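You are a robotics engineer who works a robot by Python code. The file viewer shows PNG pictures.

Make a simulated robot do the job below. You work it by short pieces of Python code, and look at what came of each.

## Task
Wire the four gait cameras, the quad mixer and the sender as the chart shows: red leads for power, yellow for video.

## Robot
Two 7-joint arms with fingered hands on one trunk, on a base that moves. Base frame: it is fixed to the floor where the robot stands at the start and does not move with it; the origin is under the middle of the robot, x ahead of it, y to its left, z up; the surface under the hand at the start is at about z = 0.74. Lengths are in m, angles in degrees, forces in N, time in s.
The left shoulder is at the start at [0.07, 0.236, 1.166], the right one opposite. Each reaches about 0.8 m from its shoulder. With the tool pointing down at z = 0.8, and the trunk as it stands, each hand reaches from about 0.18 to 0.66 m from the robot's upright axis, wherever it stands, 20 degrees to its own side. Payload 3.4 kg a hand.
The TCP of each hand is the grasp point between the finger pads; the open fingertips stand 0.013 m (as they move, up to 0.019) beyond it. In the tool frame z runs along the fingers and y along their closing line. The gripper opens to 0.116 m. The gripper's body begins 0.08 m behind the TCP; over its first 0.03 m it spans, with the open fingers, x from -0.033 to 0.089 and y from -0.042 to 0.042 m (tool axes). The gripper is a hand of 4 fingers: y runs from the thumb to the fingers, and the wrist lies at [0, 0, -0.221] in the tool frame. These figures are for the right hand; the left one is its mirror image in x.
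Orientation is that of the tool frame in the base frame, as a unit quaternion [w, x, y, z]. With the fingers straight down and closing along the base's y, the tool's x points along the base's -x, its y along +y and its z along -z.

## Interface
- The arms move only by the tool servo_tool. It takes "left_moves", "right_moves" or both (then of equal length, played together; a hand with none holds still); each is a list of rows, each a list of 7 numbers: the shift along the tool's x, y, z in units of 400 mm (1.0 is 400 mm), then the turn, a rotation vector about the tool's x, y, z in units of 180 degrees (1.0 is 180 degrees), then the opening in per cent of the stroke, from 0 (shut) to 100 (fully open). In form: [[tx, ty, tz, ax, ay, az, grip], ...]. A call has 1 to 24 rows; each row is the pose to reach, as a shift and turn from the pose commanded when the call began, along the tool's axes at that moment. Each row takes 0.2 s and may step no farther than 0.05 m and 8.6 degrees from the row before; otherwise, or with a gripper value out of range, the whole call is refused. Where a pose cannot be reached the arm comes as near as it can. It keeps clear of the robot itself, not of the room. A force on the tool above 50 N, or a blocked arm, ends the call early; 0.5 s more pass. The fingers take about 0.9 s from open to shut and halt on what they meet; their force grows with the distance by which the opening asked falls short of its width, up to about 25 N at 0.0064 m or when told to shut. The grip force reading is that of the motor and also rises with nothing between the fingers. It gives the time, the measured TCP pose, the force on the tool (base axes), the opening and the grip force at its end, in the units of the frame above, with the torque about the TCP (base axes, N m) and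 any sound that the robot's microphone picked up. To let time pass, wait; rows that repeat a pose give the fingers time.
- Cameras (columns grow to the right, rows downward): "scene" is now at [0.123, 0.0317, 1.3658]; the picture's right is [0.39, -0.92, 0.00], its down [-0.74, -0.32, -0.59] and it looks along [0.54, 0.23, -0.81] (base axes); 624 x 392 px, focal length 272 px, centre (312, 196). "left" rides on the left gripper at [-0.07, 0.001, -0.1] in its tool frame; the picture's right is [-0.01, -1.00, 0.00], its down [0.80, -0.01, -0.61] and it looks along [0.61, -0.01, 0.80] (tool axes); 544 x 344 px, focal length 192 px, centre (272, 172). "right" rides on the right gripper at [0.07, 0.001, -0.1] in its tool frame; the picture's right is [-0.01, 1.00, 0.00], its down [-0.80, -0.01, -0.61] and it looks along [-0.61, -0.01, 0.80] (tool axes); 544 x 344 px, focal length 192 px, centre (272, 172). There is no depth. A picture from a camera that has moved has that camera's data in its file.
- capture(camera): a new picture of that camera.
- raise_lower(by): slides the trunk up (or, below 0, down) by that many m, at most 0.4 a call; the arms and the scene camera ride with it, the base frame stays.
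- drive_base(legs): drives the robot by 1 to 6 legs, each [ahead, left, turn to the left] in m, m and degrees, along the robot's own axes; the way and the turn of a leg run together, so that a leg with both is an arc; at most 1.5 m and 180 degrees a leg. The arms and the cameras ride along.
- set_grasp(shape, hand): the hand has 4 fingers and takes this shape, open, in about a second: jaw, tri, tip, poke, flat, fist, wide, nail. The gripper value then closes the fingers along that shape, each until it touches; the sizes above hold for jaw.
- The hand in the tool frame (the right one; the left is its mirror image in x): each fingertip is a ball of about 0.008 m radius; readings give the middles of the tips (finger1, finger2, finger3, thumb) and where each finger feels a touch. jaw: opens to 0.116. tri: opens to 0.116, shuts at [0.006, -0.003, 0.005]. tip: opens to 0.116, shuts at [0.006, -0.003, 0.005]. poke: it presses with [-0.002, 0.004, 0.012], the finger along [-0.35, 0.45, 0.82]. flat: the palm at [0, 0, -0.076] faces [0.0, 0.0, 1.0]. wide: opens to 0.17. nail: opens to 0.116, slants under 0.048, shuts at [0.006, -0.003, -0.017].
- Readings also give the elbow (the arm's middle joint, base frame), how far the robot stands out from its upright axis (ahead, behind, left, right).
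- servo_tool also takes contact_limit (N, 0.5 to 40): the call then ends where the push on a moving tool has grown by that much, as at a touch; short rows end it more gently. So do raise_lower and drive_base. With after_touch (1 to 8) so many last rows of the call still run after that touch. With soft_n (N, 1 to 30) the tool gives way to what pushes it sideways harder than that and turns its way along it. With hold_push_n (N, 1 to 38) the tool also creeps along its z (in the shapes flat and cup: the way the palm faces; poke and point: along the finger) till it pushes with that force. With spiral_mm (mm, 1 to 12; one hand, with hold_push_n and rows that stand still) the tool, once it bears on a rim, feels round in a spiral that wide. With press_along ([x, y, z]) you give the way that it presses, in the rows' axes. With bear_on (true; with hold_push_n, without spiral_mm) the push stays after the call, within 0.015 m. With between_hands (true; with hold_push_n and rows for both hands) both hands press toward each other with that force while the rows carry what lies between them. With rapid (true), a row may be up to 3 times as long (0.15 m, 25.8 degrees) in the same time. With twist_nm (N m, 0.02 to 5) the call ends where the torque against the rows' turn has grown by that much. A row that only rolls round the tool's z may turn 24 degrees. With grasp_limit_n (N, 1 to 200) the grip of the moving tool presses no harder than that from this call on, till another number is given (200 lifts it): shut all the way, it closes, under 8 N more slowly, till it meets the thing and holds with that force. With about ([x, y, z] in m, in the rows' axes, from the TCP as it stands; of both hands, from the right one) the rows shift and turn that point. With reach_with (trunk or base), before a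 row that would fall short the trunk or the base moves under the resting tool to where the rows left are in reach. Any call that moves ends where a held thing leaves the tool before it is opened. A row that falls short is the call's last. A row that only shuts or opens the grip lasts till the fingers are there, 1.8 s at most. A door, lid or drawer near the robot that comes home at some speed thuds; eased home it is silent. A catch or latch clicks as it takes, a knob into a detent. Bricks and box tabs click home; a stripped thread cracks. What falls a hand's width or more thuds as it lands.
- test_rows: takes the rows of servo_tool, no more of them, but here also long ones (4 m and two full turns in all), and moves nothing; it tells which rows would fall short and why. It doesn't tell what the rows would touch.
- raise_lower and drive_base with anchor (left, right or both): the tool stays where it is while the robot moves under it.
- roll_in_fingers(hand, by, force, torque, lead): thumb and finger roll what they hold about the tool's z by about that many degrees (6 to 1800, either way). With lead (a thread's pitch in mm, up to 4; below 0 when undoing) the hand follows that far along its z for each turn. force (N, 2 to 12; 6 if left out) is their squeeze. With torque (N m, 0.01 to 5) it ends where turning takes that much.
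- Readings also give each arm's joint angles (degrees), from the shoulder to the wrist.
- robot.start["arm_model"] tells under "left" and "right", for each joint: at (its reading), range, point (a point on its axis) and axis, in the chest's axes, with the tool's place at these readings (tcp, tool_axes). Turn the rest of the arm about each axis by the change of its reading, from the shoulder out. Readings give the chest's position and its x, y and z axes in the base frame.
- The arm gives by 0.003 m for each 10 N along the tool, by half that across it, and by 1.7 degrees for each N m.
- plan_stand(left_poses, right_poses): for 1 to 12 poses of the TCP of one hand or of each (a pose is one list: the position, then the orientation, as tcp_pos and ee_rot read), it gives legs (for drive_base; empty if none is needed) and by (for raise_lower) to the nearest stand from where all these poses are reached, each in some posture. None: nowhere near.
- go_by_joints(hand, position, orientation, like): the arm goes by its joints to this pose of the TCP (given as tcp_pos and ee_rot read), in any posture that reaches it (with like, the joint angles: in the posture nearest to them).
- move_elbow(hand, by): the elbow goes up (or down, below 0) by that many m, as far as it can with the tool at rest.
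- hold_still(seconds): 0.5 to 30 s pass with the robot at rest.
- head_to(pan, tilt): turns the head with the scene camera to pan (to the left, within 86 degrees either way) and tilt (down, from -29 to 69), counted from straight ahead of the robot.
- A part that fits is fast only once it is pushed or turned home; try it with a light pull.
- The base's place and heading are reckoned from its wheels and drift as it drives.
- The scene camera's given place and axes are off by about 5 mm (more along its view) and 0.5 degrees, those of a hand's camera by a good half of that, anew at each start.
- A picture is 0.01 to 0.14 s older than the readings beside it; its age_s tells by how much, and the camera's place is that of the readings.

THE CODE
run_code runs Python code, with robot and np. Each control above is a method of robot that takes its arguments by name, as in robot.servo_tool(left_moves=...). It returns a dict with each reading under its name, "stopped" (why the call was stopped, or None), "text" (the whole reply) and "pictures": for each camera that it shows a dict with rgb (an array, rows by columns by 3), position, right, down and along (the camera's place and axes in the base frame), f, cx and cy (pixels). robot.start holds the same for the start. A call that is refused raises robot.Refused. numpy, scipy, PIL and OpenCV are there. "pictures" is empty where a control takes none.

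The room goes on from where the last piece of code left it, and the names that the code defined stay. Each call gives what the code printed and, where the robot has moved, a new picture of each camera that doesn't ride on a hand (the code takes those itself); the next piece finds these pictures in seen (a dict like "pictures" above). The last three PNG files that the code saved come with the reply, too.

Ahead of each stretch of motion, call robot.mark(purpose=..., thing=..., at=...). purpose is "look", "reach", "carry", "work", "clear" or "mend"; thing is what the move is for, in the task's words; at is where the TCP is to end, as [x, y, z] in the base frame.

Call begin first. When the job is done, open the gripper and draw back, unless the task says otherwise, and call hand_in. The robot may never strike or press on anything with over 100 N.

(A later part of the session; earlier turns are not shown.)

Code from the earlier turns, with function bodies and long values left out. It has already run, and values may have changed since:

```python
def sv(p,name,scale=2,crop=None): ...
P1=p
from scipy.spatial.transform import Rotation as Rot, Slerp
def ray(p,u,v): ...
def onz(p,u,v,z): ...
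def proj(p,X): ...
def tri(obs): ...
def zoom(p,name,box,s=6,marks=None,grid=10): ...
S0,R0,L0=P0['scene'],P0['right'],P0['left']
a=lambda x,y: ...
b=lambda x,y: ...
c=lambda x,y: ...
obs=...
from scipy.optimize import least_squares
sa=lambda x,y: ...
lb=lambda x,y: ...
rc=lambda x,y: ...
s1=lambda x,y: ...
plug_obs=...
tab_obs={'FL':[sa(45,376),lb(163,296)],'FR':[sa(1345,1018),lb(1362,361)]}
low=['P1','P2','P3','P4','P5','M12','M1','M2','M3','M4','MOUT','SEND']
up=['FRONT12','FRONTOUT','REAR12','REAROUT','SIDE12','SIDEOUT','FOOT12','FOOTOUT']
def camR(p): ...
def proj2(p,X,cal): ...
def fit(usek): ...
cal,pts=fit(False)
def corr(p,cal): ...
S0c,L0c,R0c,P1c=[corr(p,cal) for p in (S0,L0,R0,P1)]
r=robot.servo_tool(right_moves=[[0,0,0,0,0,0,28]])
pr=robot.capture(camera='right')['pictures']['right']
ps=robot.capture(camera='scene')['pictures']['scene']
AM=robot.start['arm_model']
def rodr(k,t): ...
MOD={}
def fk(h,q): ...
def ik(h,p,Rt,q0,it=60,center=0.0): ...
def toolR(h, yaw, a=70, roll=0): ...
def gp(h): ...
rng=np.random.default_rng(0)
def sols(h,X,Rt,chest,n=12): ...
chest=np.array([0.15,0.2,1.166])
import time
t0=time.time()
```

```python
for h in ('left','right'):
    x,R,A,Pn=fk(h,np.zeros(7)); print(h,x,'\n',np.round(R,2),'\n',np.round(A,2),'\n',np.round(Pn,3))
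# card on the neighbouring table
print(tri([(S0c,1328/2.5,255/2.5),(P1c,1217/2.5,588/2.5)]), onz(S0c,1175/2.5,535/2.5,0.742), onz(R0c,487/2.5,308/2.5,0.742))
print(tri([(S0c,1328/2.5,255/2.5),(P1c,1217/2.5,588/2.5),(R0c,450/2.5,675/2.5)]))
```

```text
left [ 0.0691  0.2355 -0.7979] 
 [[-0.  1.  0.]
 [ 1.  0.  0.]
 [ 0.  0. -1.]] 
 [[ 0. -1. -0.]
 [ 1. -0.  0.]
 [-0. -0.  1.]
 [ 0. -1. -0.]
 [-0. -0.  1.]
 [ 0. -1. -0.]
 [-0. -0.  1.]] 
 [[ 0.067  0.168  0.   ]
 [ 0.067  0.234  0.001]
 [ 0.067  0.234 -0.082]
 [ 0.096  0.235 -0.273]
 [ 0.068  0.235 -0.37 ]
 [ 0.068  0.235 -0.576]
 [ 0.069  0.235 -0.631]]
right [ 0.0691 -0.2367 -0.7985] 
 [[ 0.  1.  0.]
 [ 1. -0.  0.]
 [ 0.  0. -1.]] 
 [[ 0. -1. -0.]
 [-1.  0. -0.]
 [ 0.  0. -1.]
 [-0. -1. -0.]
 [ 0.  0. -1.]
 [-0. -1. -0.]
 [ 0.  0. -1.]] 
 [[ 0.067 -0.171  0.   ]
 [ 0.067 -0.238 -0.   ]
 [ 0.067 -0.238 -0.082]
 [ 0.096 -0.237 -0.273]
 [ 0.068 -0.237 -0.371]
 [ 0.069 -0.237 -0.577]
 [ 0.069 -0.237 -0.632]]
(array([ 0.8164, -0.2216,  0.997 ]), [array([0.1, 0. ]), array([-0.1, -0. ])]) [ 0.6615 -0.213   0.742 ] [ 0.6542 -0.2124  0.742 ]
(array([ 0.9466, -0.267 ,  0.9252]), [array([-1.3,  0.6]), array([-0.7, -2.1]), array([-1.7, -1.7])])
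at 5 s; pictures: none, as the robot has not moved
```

```python
SH=np.array([0.067,0.2345,0]);E0=np.array([0.029,0,-0.273]);F0=np.array([-0.028,0,-0.303])
R00=np.array([[0,1,0],[1,0,0],[0,0,-1.]])
def Rz(d): return Rot.from_euler('z',d,degrees=True).as_matrix()
def Ry_(t): return np.array([[np.cos(t),0,np.sin(t)],[0,1,0],[-np.sin(t),0,np.cos(t)]])
q4s=np.radians(np.linspace(11,144,400)); ds=np.array([np.linalg.norm(E0+Ry_(-t)@F0) for t in q4s])
LO,HI=np.degrees(MOD['left']['rng']).T
def aik(tcp,Rt,stand,sw=np.arange(-60,181,5)):
    """left arm; swivel 0 = elbow down, 90 = elbow out. returns q (n,2,7), elbows"""
    Rb=Rz(stand[2]); c0=np.array([stand[0],stand[1],stand[3]])
    W=Rb.T@(tcp-Rt[:,2]*0.2215-c0)-SH; Rc=Rb.T@Rt; d=np.linalg.norm(W)
    if d>ds[0] or d<ds[-1]: return None
    q4=np.interp(-d,-ds,q4s); w0=E0+Ry_(-q4)@F0; n0=w0/np.linalg.norm(w0); e0=E0-n0*(E0@n0); e0/=np.linalg.norm(e0)
    B0=np.stack([n0,e0,np.cross(n0,e0)],1); n=W/d
    u=np.array([0,0,-1.]); u=u-n*(u@n); u/=np.linalg.norm(u); v=np.cross(n,u)
    s=np.radians(sw); e=np.cos(s)[:,None]*u+np.sin(s)[:,None]*v
    B=np.stack([np.tile(n,(len(s),1)),e,np.cross(n,e)],2); R3=B@B0.T
    eu=Rot.from_matrix(R3).as_euler('YXZ',degrees=True); q=np.zeros((len(s),2,7))
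    alt=np.stack([eu[:,0]+180,180-eu[:,1],eu[:,2]+180],1); alt=(alt+180)%360-180
    def mg(e3):
        qq=e3*[-1,1,1]; return np.minimum(qq-LO[:3],HI[:3]-qq).min(1)
    eu=np.where((mg(alt)>mg(eu))[:,None],alt,eu)
    q[:,:,:3]=(eu*[-1,1,1])[:,None]; q[:,:,3]=np.degrees(q4)
    Rw=np.transpose(R3@Ry_(-q4),(0,2,1))@Rc@R00.T
    ew=Rot.from_matrix(Rw).as_euler('ZYZ',degrees=True)
    q[:,0,4:]=ew*[1,-1,1]; q[:,1,4:]=(ew+[180,0,180]+180)%360-180
    el=(Rb@(R3@E0+SH).T).T+c0
    return q,el
import warnings; warnings.filterwarnings('ignore')
def feas(tcp,Rt,stand,mar=6):
    sw=np.arange(-60,181,5); o=aik(tcp,Rt,stand,sw)
    if o is None: return []
    q,el=o; m=np.minimum(q-LO,HI-q).min(2).max(1)
    ec=(Rz(stand[2]).T@(el-[stand[0],stand[1],stand[3]]).T).T
    ok=(m>=mar)&(el[:,2]>0.84)&(el[:,1]<0.66)&((ec[:,1]>0.22)|(ec[:,0]>0.22))&(q[:,0,3]>28)
    return sw[ok]
o=aik(np.array([0.3674,0.3851,1.0674]),np.diag([-1,1,-1.]),(0.0036,0.0016,0,1.1659),np.array([90,100,110,120]));print(o)
A_=68
targets={}
for k in plug_obs:
    R=toolR('left',87.6 if k[1]=='L' else -92.4,A_); targets[k]=(pts[k]-R@gp('left'),R)
for k in low+up:
    R=toolR('left',-2.4,A_); targets[k]=(pts[k]-[0.022,0,0]-R@gp('left'),R)
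def report(st):
    print(st,' '.join(f"{k}:{(f[0],f[-1]) if len(f) else 'X'}".replace('np.int64','') for k in targets for f in [feas(*targets[k],st)]))
res_=[]
for hd in (0,-15,-30,-45,-60):
  for x in np.arange(-0.05,0.26,0.05):
    for y in np.arange(0.1,0.31,0.04):
      for z in (1.12,1.166):
        st=(round(x,2),round(y,2),hd,z); n=np.array([len(feas(*targets[k],st)) for k in targets])
        res_.append((np.minimum(n,8).sum(),(n>=3).sum(),st))
res_.sort(key=lambda t:-t[0])
for t in res_[:8]: print(t[:2]); report(t[2])
```

```text
(array([[[   2.4515,   99.3135,   15.6643,  116.0948,  106.648 , -101.8254,  118.9184],
        [   2.4515,   99.3135,   15.6643,  116.0948,  -73.352 ,  101.8254,  -61.0816]],

       [[   9.0288,  108.0376,    4.5898,  116.0948,  112.1797,  -94.2127,  116.2115],
        [   9.0288,  108.0376,    4.5898,  116.0948,  -67.8203,   94.2127,  -63.7885]],

       [[   9.7966,  116.8807,   -0.7865,  116.0948,  118.0565,  -86.9035,  112.788 ],
        [   9.7966,  116.8807,   -0.7865,  116.0948,  -61.9435,   86.9035,  -67.212 ]],

       [[   8.9753,  125.7185,   -4.7473,  116.0948,  124.448 ,  -80.0013,  108.5762],
        [   8.9753,  125.7185,   -4.7473,  116.0948,  -55.552 ,   80.0013,  -71.4238]]]), array([[0.0963, 0.5042, 1.219 ],
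       [0.0855, 0.495 , 1.2561],
       [0.0782, 0.4798, 1.2921],
       [0.0746, 0.4591, 1.3259]]))
(np.int64(320), np.int64(40))
(np.float64(0.05), np.float64(0.1), -30, 1.12) 0L:((-60), (140)) 0R:((-60), (140)) 1L:((-60), (145)) 1R:((-60), (135)) 2L:((-60), (135)) 2R:((-10), (135)) 3L:((-60), (135)) 3R:((-15), (130)) 4L:((-5), (125)) 4R:((-5), (125)) 5L:((5), (160)) 5R:((0), (125)) 6L:((-60), (180)) 6R:((5), (120)) 7L:((35), (165)) 7R:((-5), (115)) 8L:((35), (145)) 8R:((-10), (110)) 9L:((-60), (180)) 9R:((5), (110)) P1:((-60), (175)) P2:((-60), (175)) P3:((-60), (175)) P4:((-60), (175)) P5:((-60), (170)) M12:((-5), (150)) M1:((-5), (120)) M2:((-5), (120)) M3:((0), (120)) M4:((-5), (120)) MOUT:((0), (125)) SEND:((5), (130)) FRONT12:((-60), (180)) FRONTOUT:((-60), (180)) REAR12:((-40), (170)) REAROUT:((-10), (165)) SIDE12:((-5), (150)) SIDEOUT:((-5), (140)) FOOT12:((0), (125)) FOOTOUT:((5), (130))
(np.int64(319), np.int64(40))
(np.float64(0.0), np.float64(0.1), -45, 1.12) 0L:((-60), (150)) 0R:((-60), (145)) 1L:((-60), (170)) 1R:((-50), (140)) 2L:((-60), (140)) 2R:((-60), (135)) 3L:((-60), (145)) 3R:((-30), (130)) 4L:((-60), (170)) 4R:((-10), (125)) 5L:((-60), (180)) 5R:((-5), (125)) 6L:((-60), (180)) 6R:((15), (155)) 7L:((-60), (180)) 7R:((10), (120)) 8L:((-60), (180)) 8R:((5), (115)) 9L:((-55), (75)) 9R:((35), (135)) P1:((-60), (110)) P2:((-60), (180)) P3:((-60), (180)) P4:((-60), (180)) P5:((-60), (180)) M12:((-60), (180)) M1:((-60), (180)) M2:((-60), (170)) M3:((-5), (155)) M4:((-5), (120)) MOUT:((-5), (120)) SEND:((-5), (125)) FRONT12:((-60), (180)) FRONTOUT:((-60), (180)) REAR12:((-60), (180)) REAROUT:((-60), (180)) SIDE12:((-15), (165)) SIDEOUT:((-10), (160)) FOOT12:((-5), (145)) FOOTOUT:((-5), (140))
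(np.int64(317), np.int64(40))
(np.float64(0.0), np.float64(0.14), -45, 1.12) 0L:((-60), (150)) 0R:((-60), (145)) 1L:((-60), (160)) 1R:((-60), (140)) 2L:((-60), (140)) 2R:((-60), (135)) 3L:((-60), (140)) 3R:((-50), (130)) 4L:((-60), (155)) 4R:((-10), (130)) 5L:((-60), (180)) 5R:((-5), (125)) 6L:((-60), (180)) 6R:((15), (125)) 7L:((45), (180)) 7R:((5), (120)) 8L:((50), (170)) 8R:((0), (115)) 9L:((-55), (180)) 9R:((20), (125)) P1:((-60), (180)) P2:((-60), (180)) P3:((-60), (180)) P4:((-60), (180)) P5:((-60), (180)) M12:((-60), (180)) M1:((-60), (170)) M2:((-10), (155)) M3:((-5), (120)) M4:((-5), (120)) MOUT:((-5), (125)) SEND:((-5), (130)) FRONT12:((-60), (180)) FRONTOUT:((-60), (180)) REAR12:((-60), (180)) REAROUT:((-60), (180)) SIDE12:((-10), (160)) SIDEOUT:((-10), (155)) FOOT12:((-5), (140)) FOOTOUT:((-5), (125))
(np.int64(315), np.int64(40))
(np.float64(0.15), np.float64(0.1), -15, 1.166) 0L:((-50), (135)) 0R:((-25), (130)) 1L:((-60), (140)) 1R:((-5), (135)) 2L:((-10), (135)) 2R:((10), (130)) 3L:((-15), (135)) 3R:((0), (130)) 4L:((0), (125)) 4R:((0), (125)) 5L:((10), (130)) 5R:((-5), (120)) 6L:((20), (140)) 6R:((-5), (115)) 7L:((30), (140)) 7R:((-25), (100)) 8L:((20), (50)) 8R:((-30), (100)) 9L:((65), (175)) 9R:((-35), (85)) P1:((-60), (140)) P2:((-60), (135)) P3:((-60), (135)) P4:((-5), (130)) P5:((0), (130)) M12:((5), (125)) M1:((0), (125)) M2:((0), (120)) M3:((0), (120)) M4:((-5), (120)) MOUT:((0), (120)) SEND:((20), (125)) FRONT12:((-60), (180)) FRONTOUT:((-10), (180)) REAR12:((0), (160)) REAROUT:((0), (150)) SIDE12:((0), (115)) SIDEOUT:((0), (120)) FOOT12:((10), (135)) FOOTOUT:((20), (135))
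(np.int64(312), np.int64(39))
(np.float64(0.2), np.float64(0.1), 0, 1.166) 0L:((0), (135)) 0R:X 1L:((-45), (135)) 1R:((10), (130)) 2L:((0), (130)) 2R:((35), (125)) 3L:((-5), (130)) 3R:((5), (125)) 4L:((0), (125)) 4R:((15), (120)) 5L:((5), (125)) 5R:((0), (120)) 6L:((10), (130)) 6R:((-15), (110)) 7L:((10), (55)) 7R:((-30), (95)) 8L:((-5), (30)) 8R:((-35), (95)) 9L:((45), (155)) 9R:((-50), (75)) P1:((-60), (135)) P2:((-15), (130)) P3:((-5), (130)) P4:((0), (130)) P5:((0), (125)) M12:((0), (120)) M1:((-5), (120)) M2:((-5), (120)) M3:((-5), (120)) M4:((0), (120)) MOUT:((5), (120)) SEND:((45), (110)) FRONT12:((-10), (165)) FRONTOUT:((-5), (160)) REAR12:((0), (110)) REAROUT:((0), (115)) SIDE12:((0), (125)) SIDEOUT:((0), (130)) FOOT12:((30), (140)) FOOTOUT:((35), (125))
(np.int64(312), np.int64(40))
(np.float64(0.25), np.float64(0.1), 0, 1.166) 0L:((0), (130)) 0R:((30), (125)) 1L:((-10), (135)) 1R:((5), (125)) 2L:((0), (125)) 2R:((20), (125)) 3L:((0), (130)) 3R:((0), (120)) 4L:((-5), (25)) 4R:((0), (115)) 5L:((5), (60)) 5R:((-10), (115)) 6L:((20), (135)) 6R:((-25), (100)) 7L:((15), (65)) 7R:((-45), (85)) 8L:((0), (20)) 8R:((-50), (80)) 9L:((165), (180)) 9R:((-60), (55)) P1:((-60), (135)) P2:((-5), (130)) P3:((5), (130)) P4:((5), (125)) P5:((5), (125)) M12:((0), (120)) M1:((-5), (115)) M2:((-10), (115)) M3:((-10), (115)) M4:((-10), (115)) MOUT:((-5), (115)) SEND:((45), (105)) FRONT12:((-5), (170)) FRONTOUT:((0), (165)) REAR12:((0), (145)) REAROUT:((0), (110)) SIDE12:((-5), (120)) SIDEOUT:((-5), (130)) FOOT12:((25), (130)) FOOTOUT:((40), (120))
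(np.int64(312), np.int64(39))
(np.float64(0.05), np.float64(0.1), -30, 1.166) 0L:((-60), (150)) 0R:X 1L:((-60), (160)) 1R:((-60), (140)) 2L:((-60), (140)) 2R:((-45), (135)) 3L:((-60), (145)) 3R:((-15), (135)) 4L:((-5), (135)) 4R:((-5), (130)) 5L:((0), (140)) 5R:((-5), (130)) 6L:((-60), (155)) 6R:((5), (130)) 7L:((35), (145)) 7R:((-5), (115)) 8L:((35), (145)) 8R:((-10), (110)) 9L:((-60), (180)) 9R:((0), (120)) P1:((-60), (160)) P2:((-60), (150)) P3:((-60), (145)) P4:((-60), (140)) P5:((-60), (135)) M12:((-10), (130)) M1:((-5), (130)) M2:((-5), (130)) M3:((-5), (130)) M4:((-5), (125)) MOUT:((-5), (125)) SEND:((5), (130)) FRONT12:((-60), (180)) FRONTOUT:((-60), (180)) REAR12:((-15), (175)) REAROUT:((-5), (170)) SIDE12:((-5), (150)) SIDEOUT:((-5), (115)) FOOT12:((0), (125)) FOOTOUT:((5), (130))
(np.int64(311), np.int64(39))
(np.float64(0.1), np.float64(0.1), -15, 1.166) 0L:((-60), (140)) 0R:X 1L:((-60), (145)) 1R:((-50), (135)) 2L:((-45), (135)) 2R:((0), (130)) 3L:((-60), (140)) 3R:((-5), (130)) 4L:((-5), (130)) 4R:((5), (125)) 5L:((5), (130)) 5R:((0), (125)) 6L:((10), (135)) 6R:((0), (120)) 7L:((15), (130)) 7R:((-15), (110)) 8L:((15), (45)) 8R:((-15), (105)) 9L:((45), (155)) 9R:((-20), (100)) P1:((-60), (145)) P2:((-60), (140)) P3:((-60), (135)) P4:((-50), (135)) P5:((-10), (130)) M12:((-5), (130)) M1:((0), (125)) M2:((0), (125)) M3:((0), (125)) M4:((0), (125)) MOUT:((0), (125)) SEND:((30), (130)) FRONT12:((-60), (180)) FRONTOUT:((-50), (175)) REAR12:((-5), (155)) REAROUT:((-5), (150)) SIDE12:((0), (120)) SIDEOUT:((0), (125)) FOOT12:((15), (135)) FOOTOUT:((25), (135))
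at 5 s; pictures: none, as the robot has not moved
```

```python
robot.mark(purpose='reach',thing='red lead',at=[0.707,0.50,0.80])
r=robot.drive_base(legs=[[0.0227,0.1108,-30]])
print(r['stopped'],r['robot x, y, heading'])
r=robot.raise_lower(by=-0.04)
r=robot.head_to(pan=56,tilt=42)
print(r['text'])
def cap(c):
    p=robot.capture(camera=c)['pictures'][c]; p['cam']=c; return p
S2=cap('scene'); L2=cap('left'); R2=cap('right')
sv(S2,'scene.png',2.5); sv(L2,'left.png',2.5)
```

```text
None [0.0493, 0.0982, -30.6]
time: 9.9
left_tcp_pos: [0.5614, 0.2434, 1.0272]
left_ee_rot: [-0.001, 0.262, 0.965, 0.0]
left_contact_force: [-0.3, 0.7, -0.4]
left_moment: [-0.01, 0.01, -0.02]
left_opening: 0.1158
left_grasp_force: 0.0
left_shape: jaw
left_fingertips: [[-0.0187, 0.0663, 0.0056], [0.0192, 0.0659, 0.0049], [0.0186, -0.0663, 0.0047], [-0.0185, -0.0658, 0.0053]]
left_joint angles: [47.6, 83.5, -22.1, 116.7, 98.0, -114.9, 122.3]
left_elbow: [0.406, 0.4761, 1.1193]
right_tcp_pos: [0.5067, -0.2114, 1.0134]
right_ee_rot: [0.0, 0.262, 0.965, -0.001]
right_contact_force: [-0.5, 0.4, 0.4]
right_moment: [0.0, 0.0, -0.02]
right_opening: 0.0318
right_grasp_force: 0.2
right_shape: tip
right_fingertips: [[0.0187, 0.0237, 0.0058], [-0.0197, 0.0237, 0.0044], [-0.0186, -0.024, 0.0047], [0.0186, -0.0242, 0.0049]]
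right_joint angles: [91.1, 6.8, -68.6, 59.3, -100.5, 109.0, 140.9]
right_elbow: [0.2189, -0.2859, 1.1424]
trunk travel left (down, up): [-0.633, 0.307]
robot x, y, heading: [0.0493, 0.0982, -30.6]
stands out: [0.602, 0.263, 0.575, 0.316]
chest position: [0.0521, 0.0974, 1.1267]
chest axes: [[0.8621, -0.5068, -0.0027], [0.5068, 0.8621, -0.0015], [0.0031, -0.0001, 1.0]]
head pan, tilt: [55.9, 41.9]
at 10 s; pictures: scene, scene.png, left.png
```

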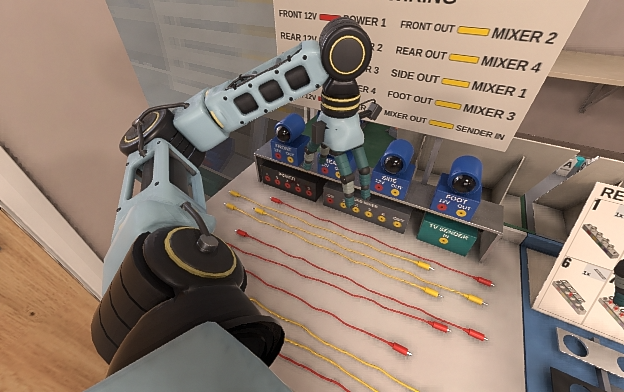

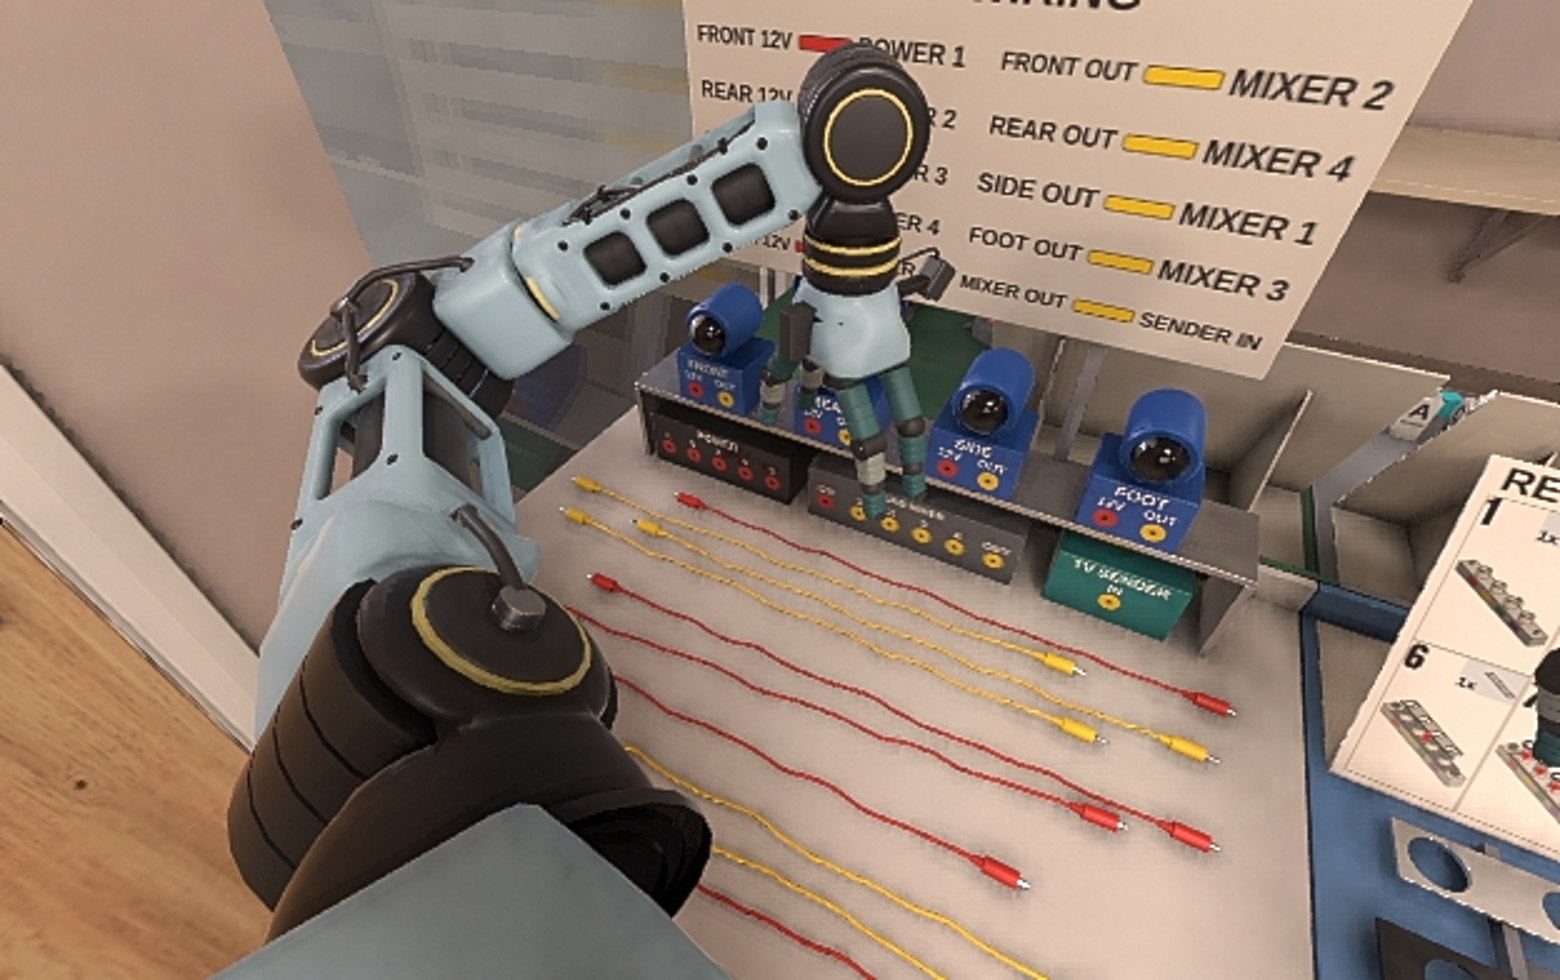

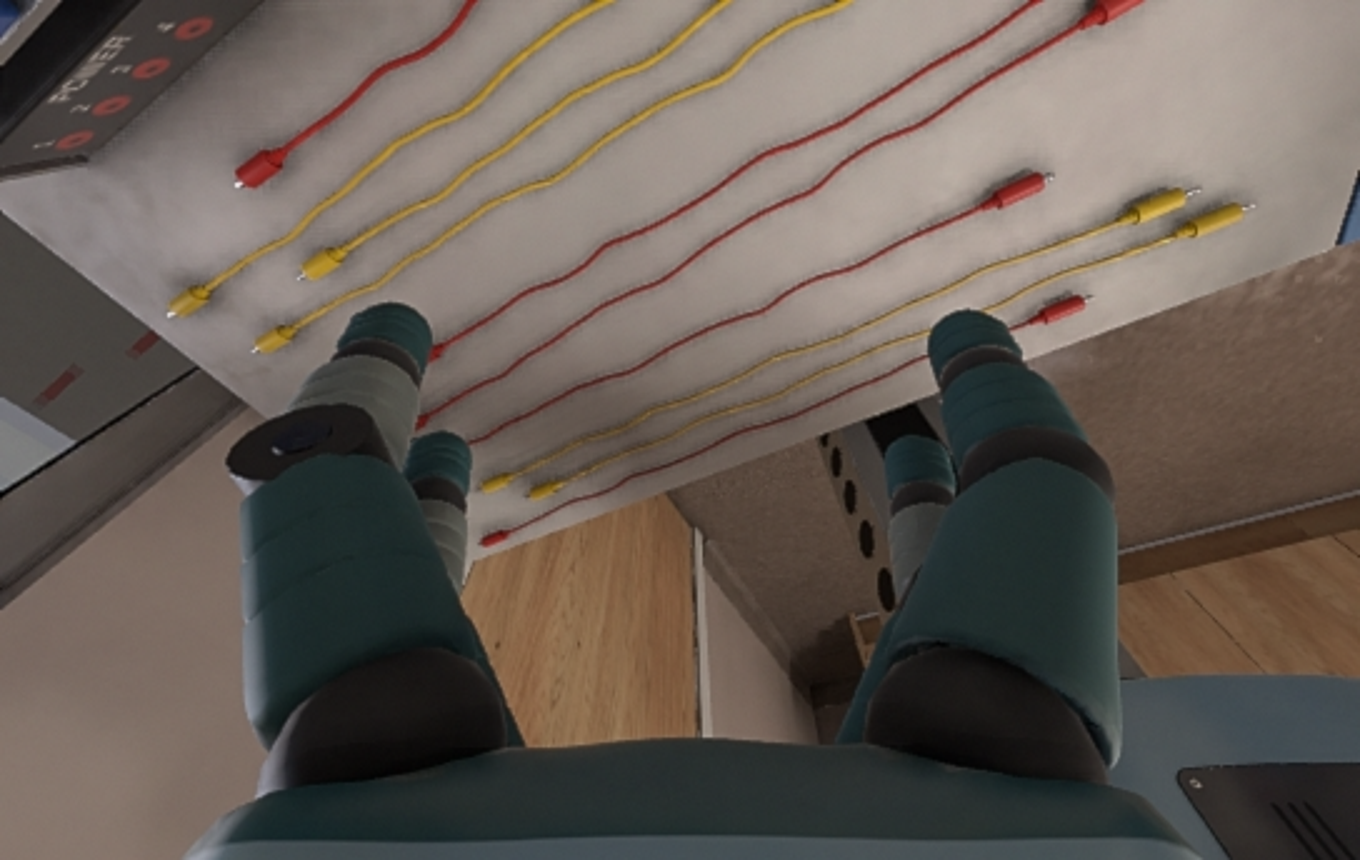

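```python
def softmask(p,col):
    im=np.asarray(p['rgb']).astype(float); R_,G,B=im[...,0],im[...,1],im[...,2]; s=R_+G+B+12
    if col=='r': return np.clip(((R_-np.maximum(G,B))/s-0.09)/0.16,0,1)
    return np.clip(((np.minimum(R_,G)-B)/s-0.06)/0.14,0,1)
COL={k:('r' if k[0]=='P' or k.endswith('12') else 'y') for k in low+up}
for k in plug_obs: COL[k]='r' if k[0] in '04569' else 'y'
S2c=corr(S2,cal);L2c=corr(L2,cal)
zoom(S2,'a.png',(210,110,520,370),5,marks=[proj(S2c,X) for X in pts.values()])
zoom(L2,'b.png',(0,0,272,230),5,marks=[proj(L2c,X) for X in pts.values()])
zoom(L2,'c.png',(360,0,544,140),7,marks=[proj(L2c,X) for X in pts.values()])
```

```text
at 10 s; pictures: a.png, b.png, c.png
```

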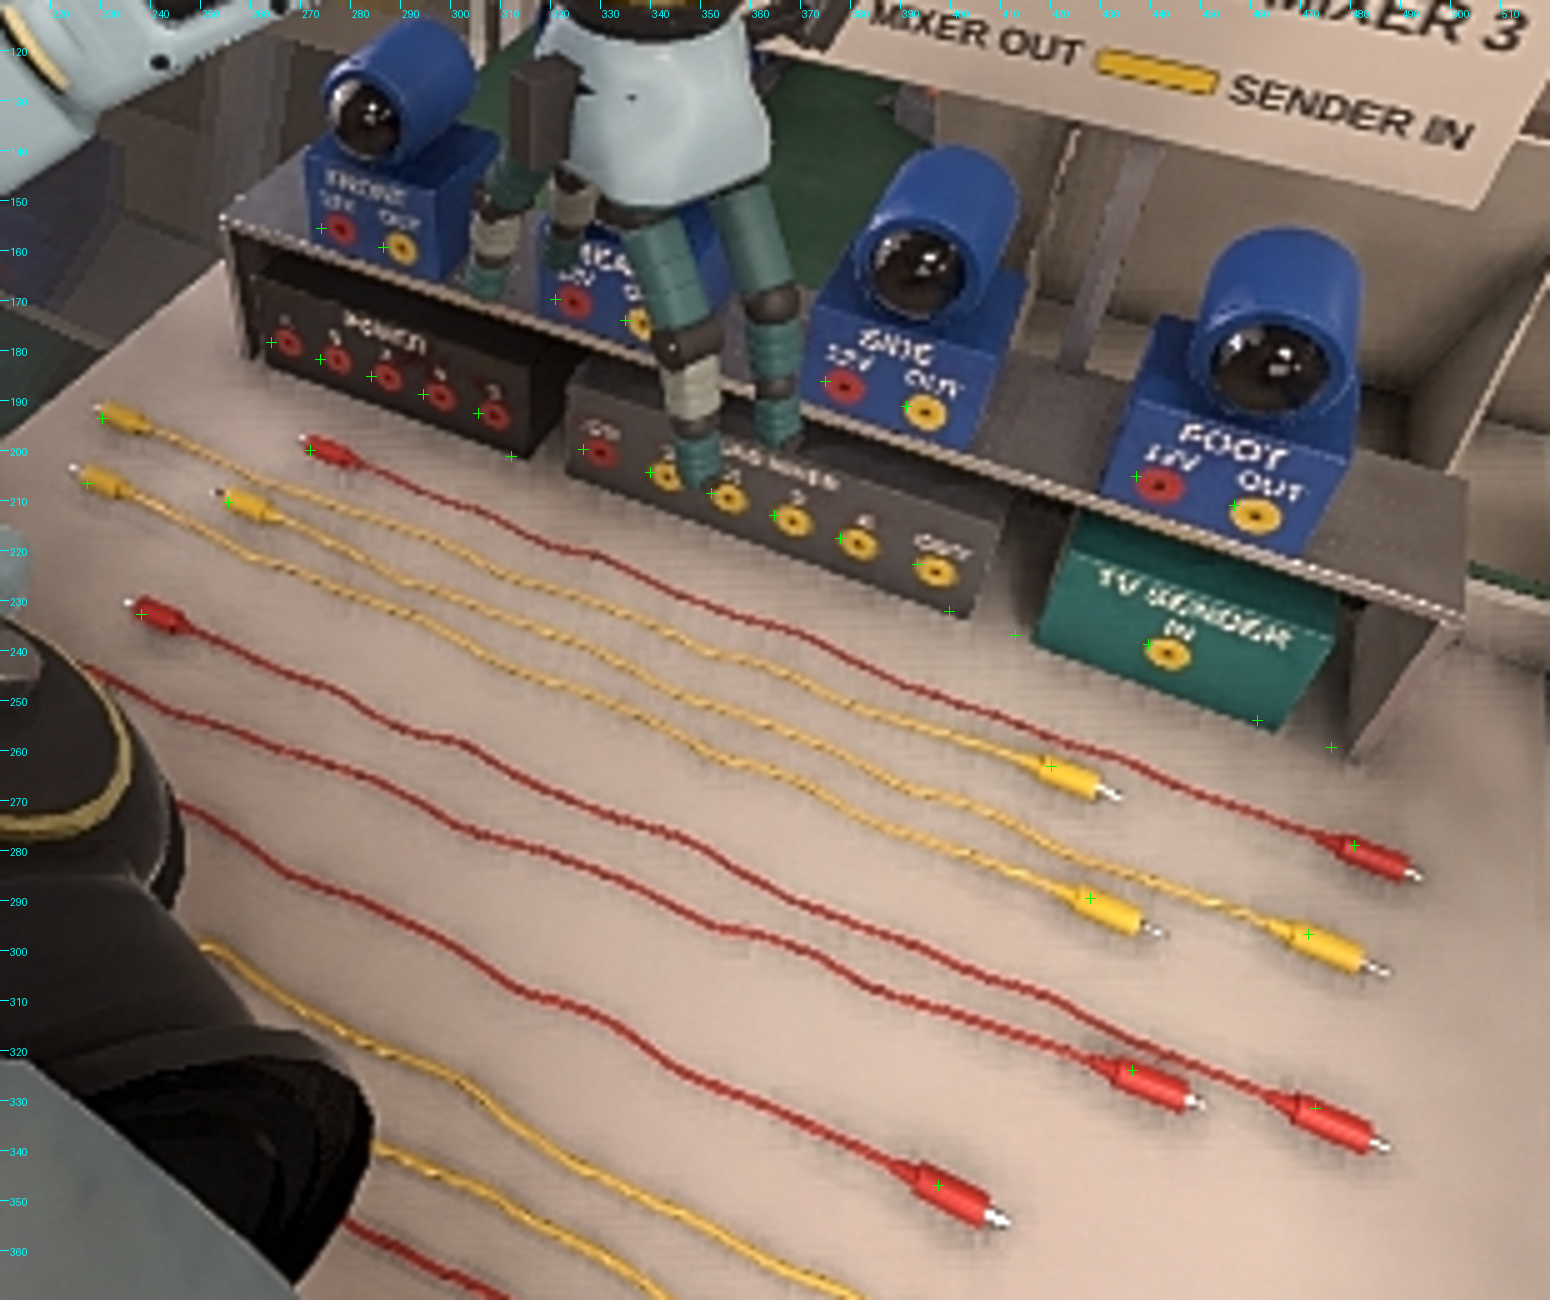

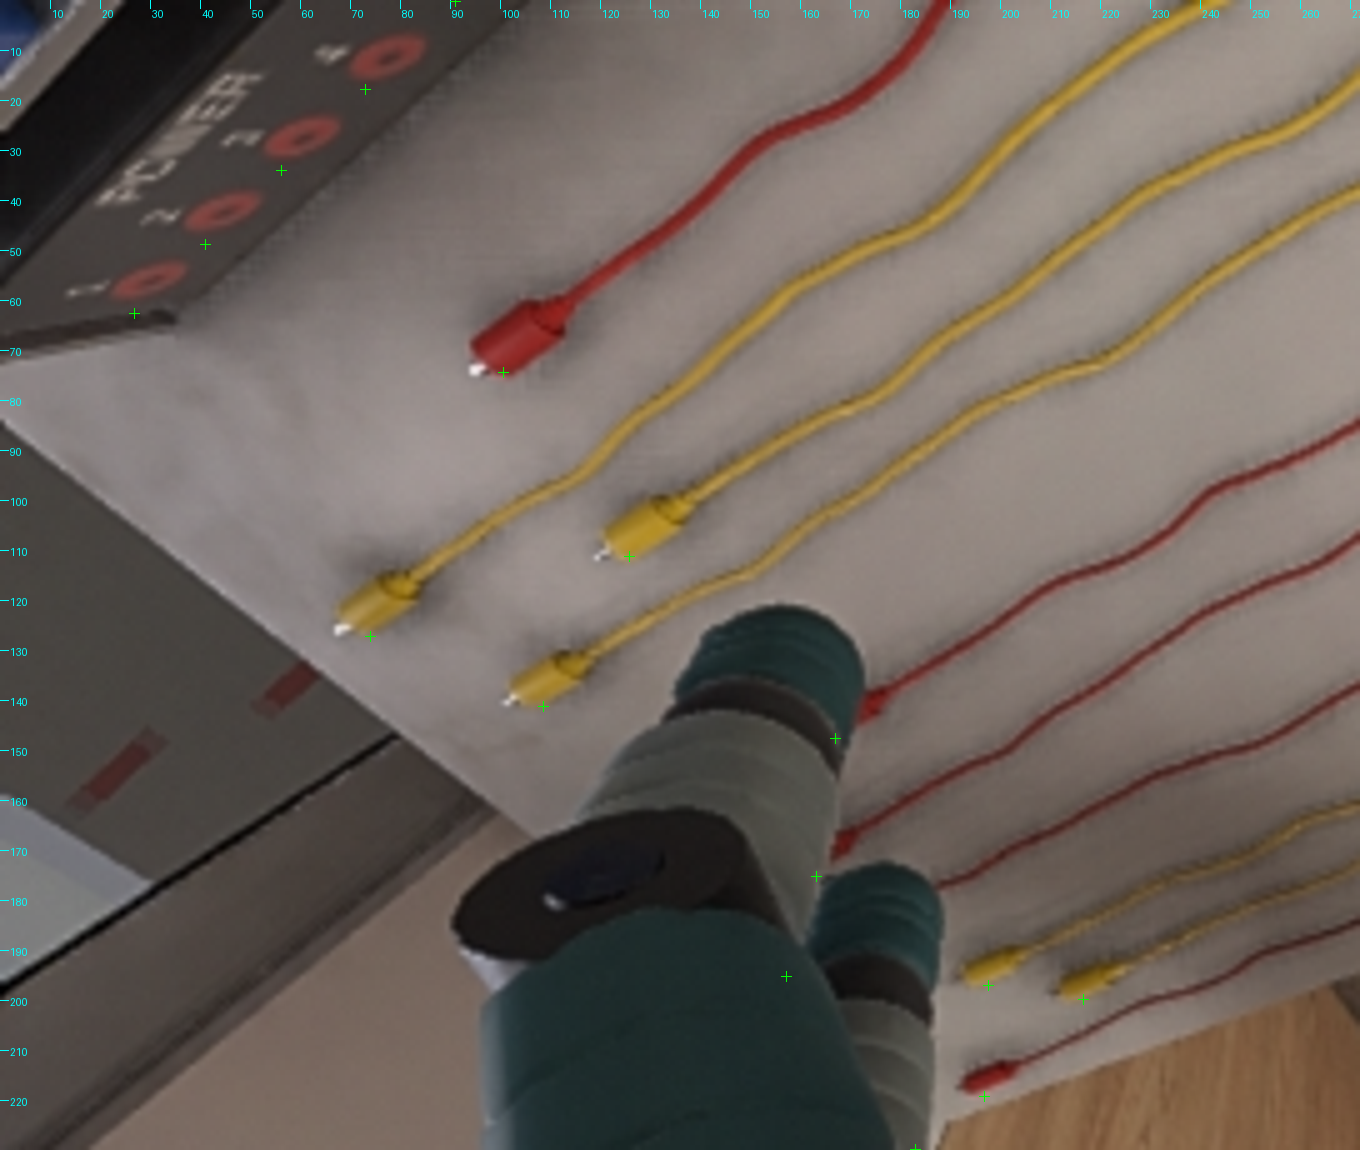

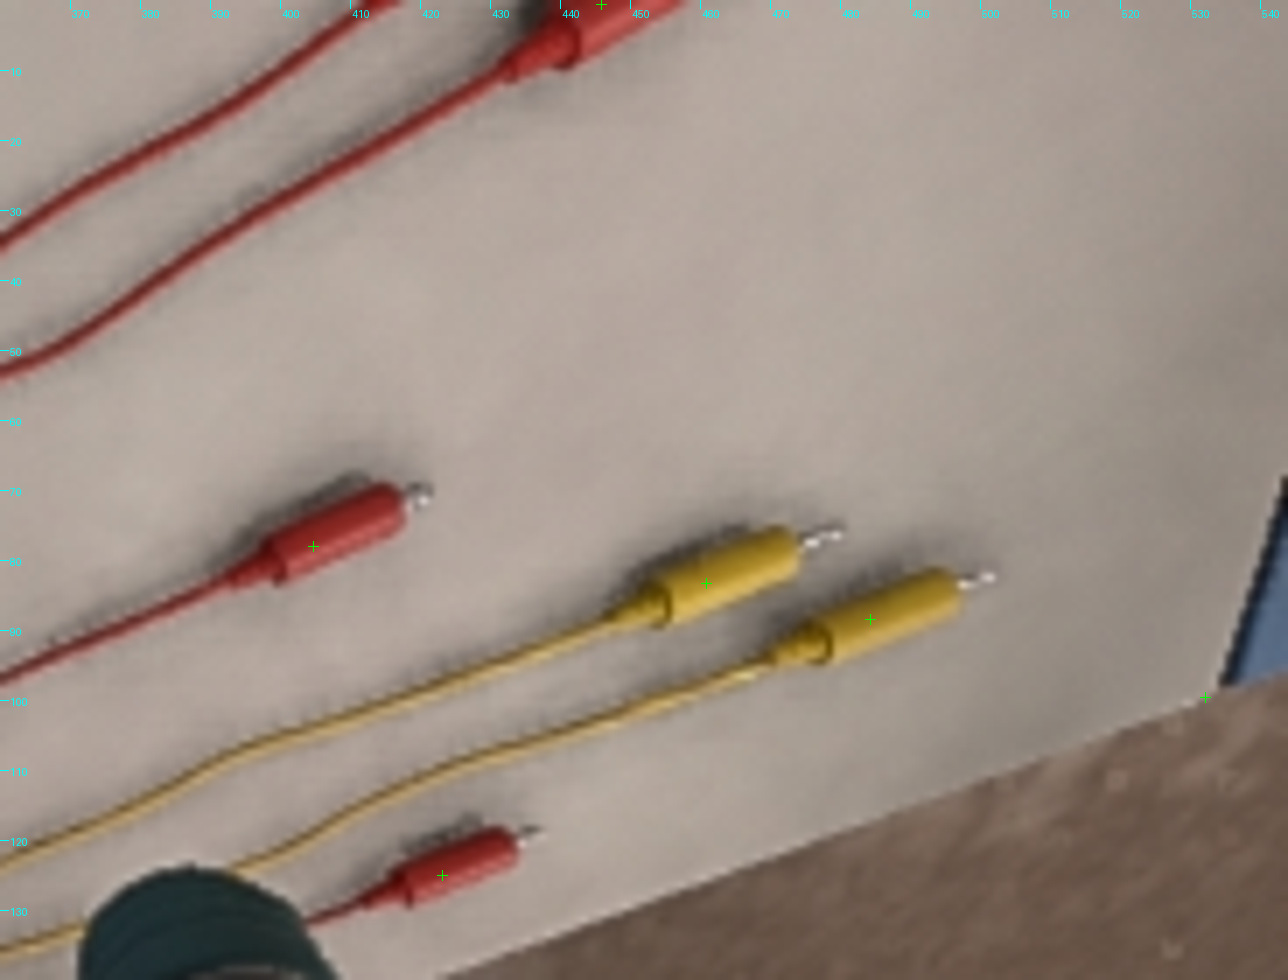

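```python
for p in (S0,P1,R0,L0): p['ph']=0
OBS={}
for k,o in list(plug_obs.items())+list(tab_obs.items())+[(k,obs[k]) for k in low+up]: OBS[k]=list(o)
s2=lambda x,y:(S2,210+x/5,110+y/5); l2=lambda x,y:(L2,x/5,y/5); l3=lambda x,y:(L2,360+x/7,y/7)
new={'FRONT12':[s2(339,229)],'FRONTOUT':[s2(402,248)],'REAR12':[s2(574,302)],'SIDE12':[s2(845,386)],'SIDEOUT':[s2(926,412)],'FOOT12':[s2(1159,485)],'FOOTOUT':[s2(1255,516)],
'P1':[s2(288,343),l2(149,280)],'P2':[s2(337,360),l2(223,211)],'P3':[s2(388,377),l2(302,136)],'P4':[s2(441,396),l2(388,56)],'P5':[s2(495,415)],'M12':[s2(601,452)],'M2':[s2(729,498)],'M3':[s2(793,521)],'M4':[s2(858,543)],'MOUT':[s2(936,571)],'SEND':[s2(1168,653)],
'0L':[s2(329,451),l2(516,339)],'1L':[s2(121,417),l2(378,602)],'2L':[s2(243,505),l2(643,526)],'3L':[s2(100,480),l2(546,679)],'4L':[s2(159,613)],
'0R':[s2(1374,859)],'1R':[s2(1070,778)],'2R':[s2(1329,949)],'3R':[s2(1109,911)],'4R':[s2(1334,1124)],'5R':[s2(1152,1085)],'6R':[s2(952,1196),l3(334,531)],
'7R':[l3(724,577)],'8R':[l3(886,616)],'9R':[l3(456,866)],'7L':[l2(987,967)],'8L':[l2(1086,982)],'9L':[l2(987,1078)],'FR':[l3(1222,690)],
'legR':[s2(1354,757)],'sendBR':[s2(1277,729)],'sendBL':[s2(1033,640)],'mixBR':[s2(967,616)],'powBR':[s2(529,458)]}
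for k,o in new.items(): OBS[k]+=o
PR=0.007
SOCK=low+up
def bundle(verbose=True):
    keys=list(plug_obs)+list(tab_obs)
    x0=list(cal['scene'][:6])+list(cal['left'][:6])+list(cal['right'][:6])+[0,0,0]+[0.742,0.7565,-0.042,0.7718,0.8812,0.0]
    for k in keys: x0+=list(pts[k][:2])
    for k in SOCK: x0.append(pts[k][1])
    pics={id(o[0]):o[0] for k in OBS for o in OBS[k]}
    lp=[i for i,p in pics.items() if p['cam']=='left']
    n0=len(x0); x0+=[0]*(6*len(lp))
    def unpack(x):
        cl={n:np.r_[x[6*i:6*i+6],0,0] for i,n in enumerate(['scene','left','right'])}
        zt,xs,ang,zl,zu,du=x[21:27]; P={}
        for i,k in enumerate(keys): P[k]=np.array([x[27+2*i],x[28+2*i],zt+(PR if k in plug_obs else 0)])
        j=27+2*len(keys)
        for i,k in enumerate(SOCK):
            y=x[j+i]; P[k]=np.array([xs-ang*(y-0.25)+(du if k in up else 0),y,zl if k in low else zu])
        return cl,P
    def res(x):
        cl,P=unpack(x); r=[]; pc={}
        for i,p in pics.items():
            d=corr(p,cl)
            if i in lp:
                e=x[n0+6*lp.index(i):][:6]; Re=Rot.from_rotvec(e[3:]).as_matrix()
                d['position']=d['position']+e[:3]
                for n in ('right','down','along'): d[n]=Re@d[n]
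                r+=list(e[:3]/0.0004)+list(e[3:]/0.0015)
            if p.get('ph',1)==0:
                Re=Rz(np.degrees(x[20])); d['position']=Re@d['position']+[x[18],x[19],0]
                for n in ('right','down','along'): d[n]=Re@d[n]
            pc[i]=d
        for k,X in P.items():
            for p,u,v in OBS[k]: r+=list((proj(pc[id(p)],X)-[u,v])/0.3)
        for n,s in [('scene',1),('left',.55),('right',.55)]:
            q=cl[n]; r+=list(q[:3]/(np.array([.004,.004,.007])*s))+list(q[3:6]/(0.007*s))
        r.append((x[21]-ZT0[0])/ZT0[1]); r.append(x[26]/0.002)
        r+=EXTRA(cl,P)
        return np.array(r)
    s=least_squares(res,np.array(x0,float),x_scale=0.01,loss='soft_l1',f_scale=2)
    cl,P=unpack(s.x); sd=np.sqrt(np.diag(np.linalg.inv(s.jac.T@s.jac)))
    if verbose: print('cost',s.cost,len(s.fun),'odo',s.x[18:21],'rack',s.x[21:27],'\nsd',sd[21:27],'\n',cl,'\nsd left',sd[6:12])
    return cl,P,s.x[21:27]
ZT0=(0.74,0.01)
def lcam(p,cl):
    # nominal camera in tool frame
    d=dict(position=LC_pos,right=LC_R[:,0],down=LC_R[:,1],along=LC_R[:,2],f=p['f'],cx=p['cx'],cy=p['cy'],cam='left'); return corr(d,cl)
def qR(q): return Rot.from_quat(np.roll(q,-1)).as_matrix()
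Rt=qR(r['left_ee_rot']); LC_pos=Rt.T@(L2['position']-np.array(r['left_tcp_pos'])); LC_R=Rt.T@camR(L2); print(LC_pos,LC_R.T)
EXTRA=lambda cl,P:[]
cal,pts,rack=bundle()
for k,v in pts.items(): print(k,v)
Lt=lcam(L2,cal)
zoom(L2,'b.png',(110,100,430,220),5,marks=[proj(Lt,np.array(t)) for t in r['left_fingertips']])
```

```text
[-0.0707  0.0006 -0.1004] [[-0.0068 -0.9999 -0.0014]
 [ 0.7949 -0.0046 -0.6068]
 [ 0.6068 -0.0052  0.795 ]]
cost 96.05206834999558 372 odo [-0.0017 -0.0012 -0.0122] rack [ 0.7395  0.7571 -0.0523  0.7703  0.8795 -0.0014] 
sd [0.0027 0.0029 0.0016 0.0027 0.0023 0.0008] 
 {'scene': array([ 0.0009,  0.0001, -0.0004,  0.0065,  0.0058,  0.0028,  0.    ,  0.    ]), 'left': array([ 0.0009, -0.003 ,  0.0051, -0.0058,  0.0045, -0.0021,  0.    ,  0.    ]), 'right': array([-0.0009, -0.0035, -0.0009, -0.0019, -0.0044, -0.005 ,  0.    ,  0.    ])} 
sd left [0.0017 0.0019 0.0015 0.0025 0.0019 0.0015]
0L [0.7117 0.4913 0.7465]
0R [ 0.6749 -0.1226  0.7465]
1L [0.6819 0.6327 0.7465]
1R [0.6603 0.0192 0.7465]
2L [0.6477 0.5127 0.7465]
2R [ 0.6151 -0.1028  0.7465]
3L [0.627  0.6055 0.7465]
3R [ 0.5917 -0.0083  0.7465]
4L [0.5514 0.5083 0.7465]
4R [ 0.5309 -0.1064  0.7465]
5L [0.5018 0.5785 0.7465]
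5R [ 0.5153 -0.0348  0.7465]
6L [0.4632 0.6469 0.7465]
6R [0.4351 0.0328 0.7465]
7L [0.4032 0.56   0.7465]
7R [ 0.3732 -0.0544  0.7465]
8L [0.3682 0.5229 0.7465]
8R [ 0.3408 -0.0921  0.7465]
9L [0.3352 0.6274 0.7465]
9R [0.3192 0.012  0.7465]
FL [0.3118 0.713  0.7395]
FR [ 0.2622 -0.1817  0.7395]
legR [ 0.7407 -0.1152  0.7395]
sendBR [ 0.743  -0.0784  0.7395]
sendBL [0.7493 0.0497 0.7395]
mixBR [0.7519 0.0874 0.7395]
powBR [0.7671 0.3737 0.7395]
P1 [0.7731 0.5566 0.7703]
P2 [0.771  0.5165 0.7703]
P3 [0.7689 0.4764 0.7703]
P4 [0.7668 0.4362 0.7703]
P5 [0.7647 0.3959 0.7703]
M12 [0.7608 0.3212 0.7703]
M1 [0.7584 0.2765 0.7703]
M2 [0.7563 0.2364 0.7703]
M3 [0.7543 0.1964 0.7703]
M4 [0.7522 0.1565 0.7703]
MOUT [0.7498 0.1113 0.7703]
SEND [ 0.7433 -0.0139  0.7703]
FRONT12 [0.7689 0.5028 0.8795]
FRONTOUT [0.7665 0.4581 0.8795]
REAR12 [0.7605 0.343  0.8795]
REAROUT [0.7582 0.2988 0.8795]
SIDE12 [0.7522 0.1829 0.8795]
SIDEOUT [0.7499 0.1391 0.8795]
FOOT12 [0.7438 0.0238 0.8795]
FOOTOUT [ 0.7415 -0.0206  0.8795]
at 10 s; pictures: b.png
```

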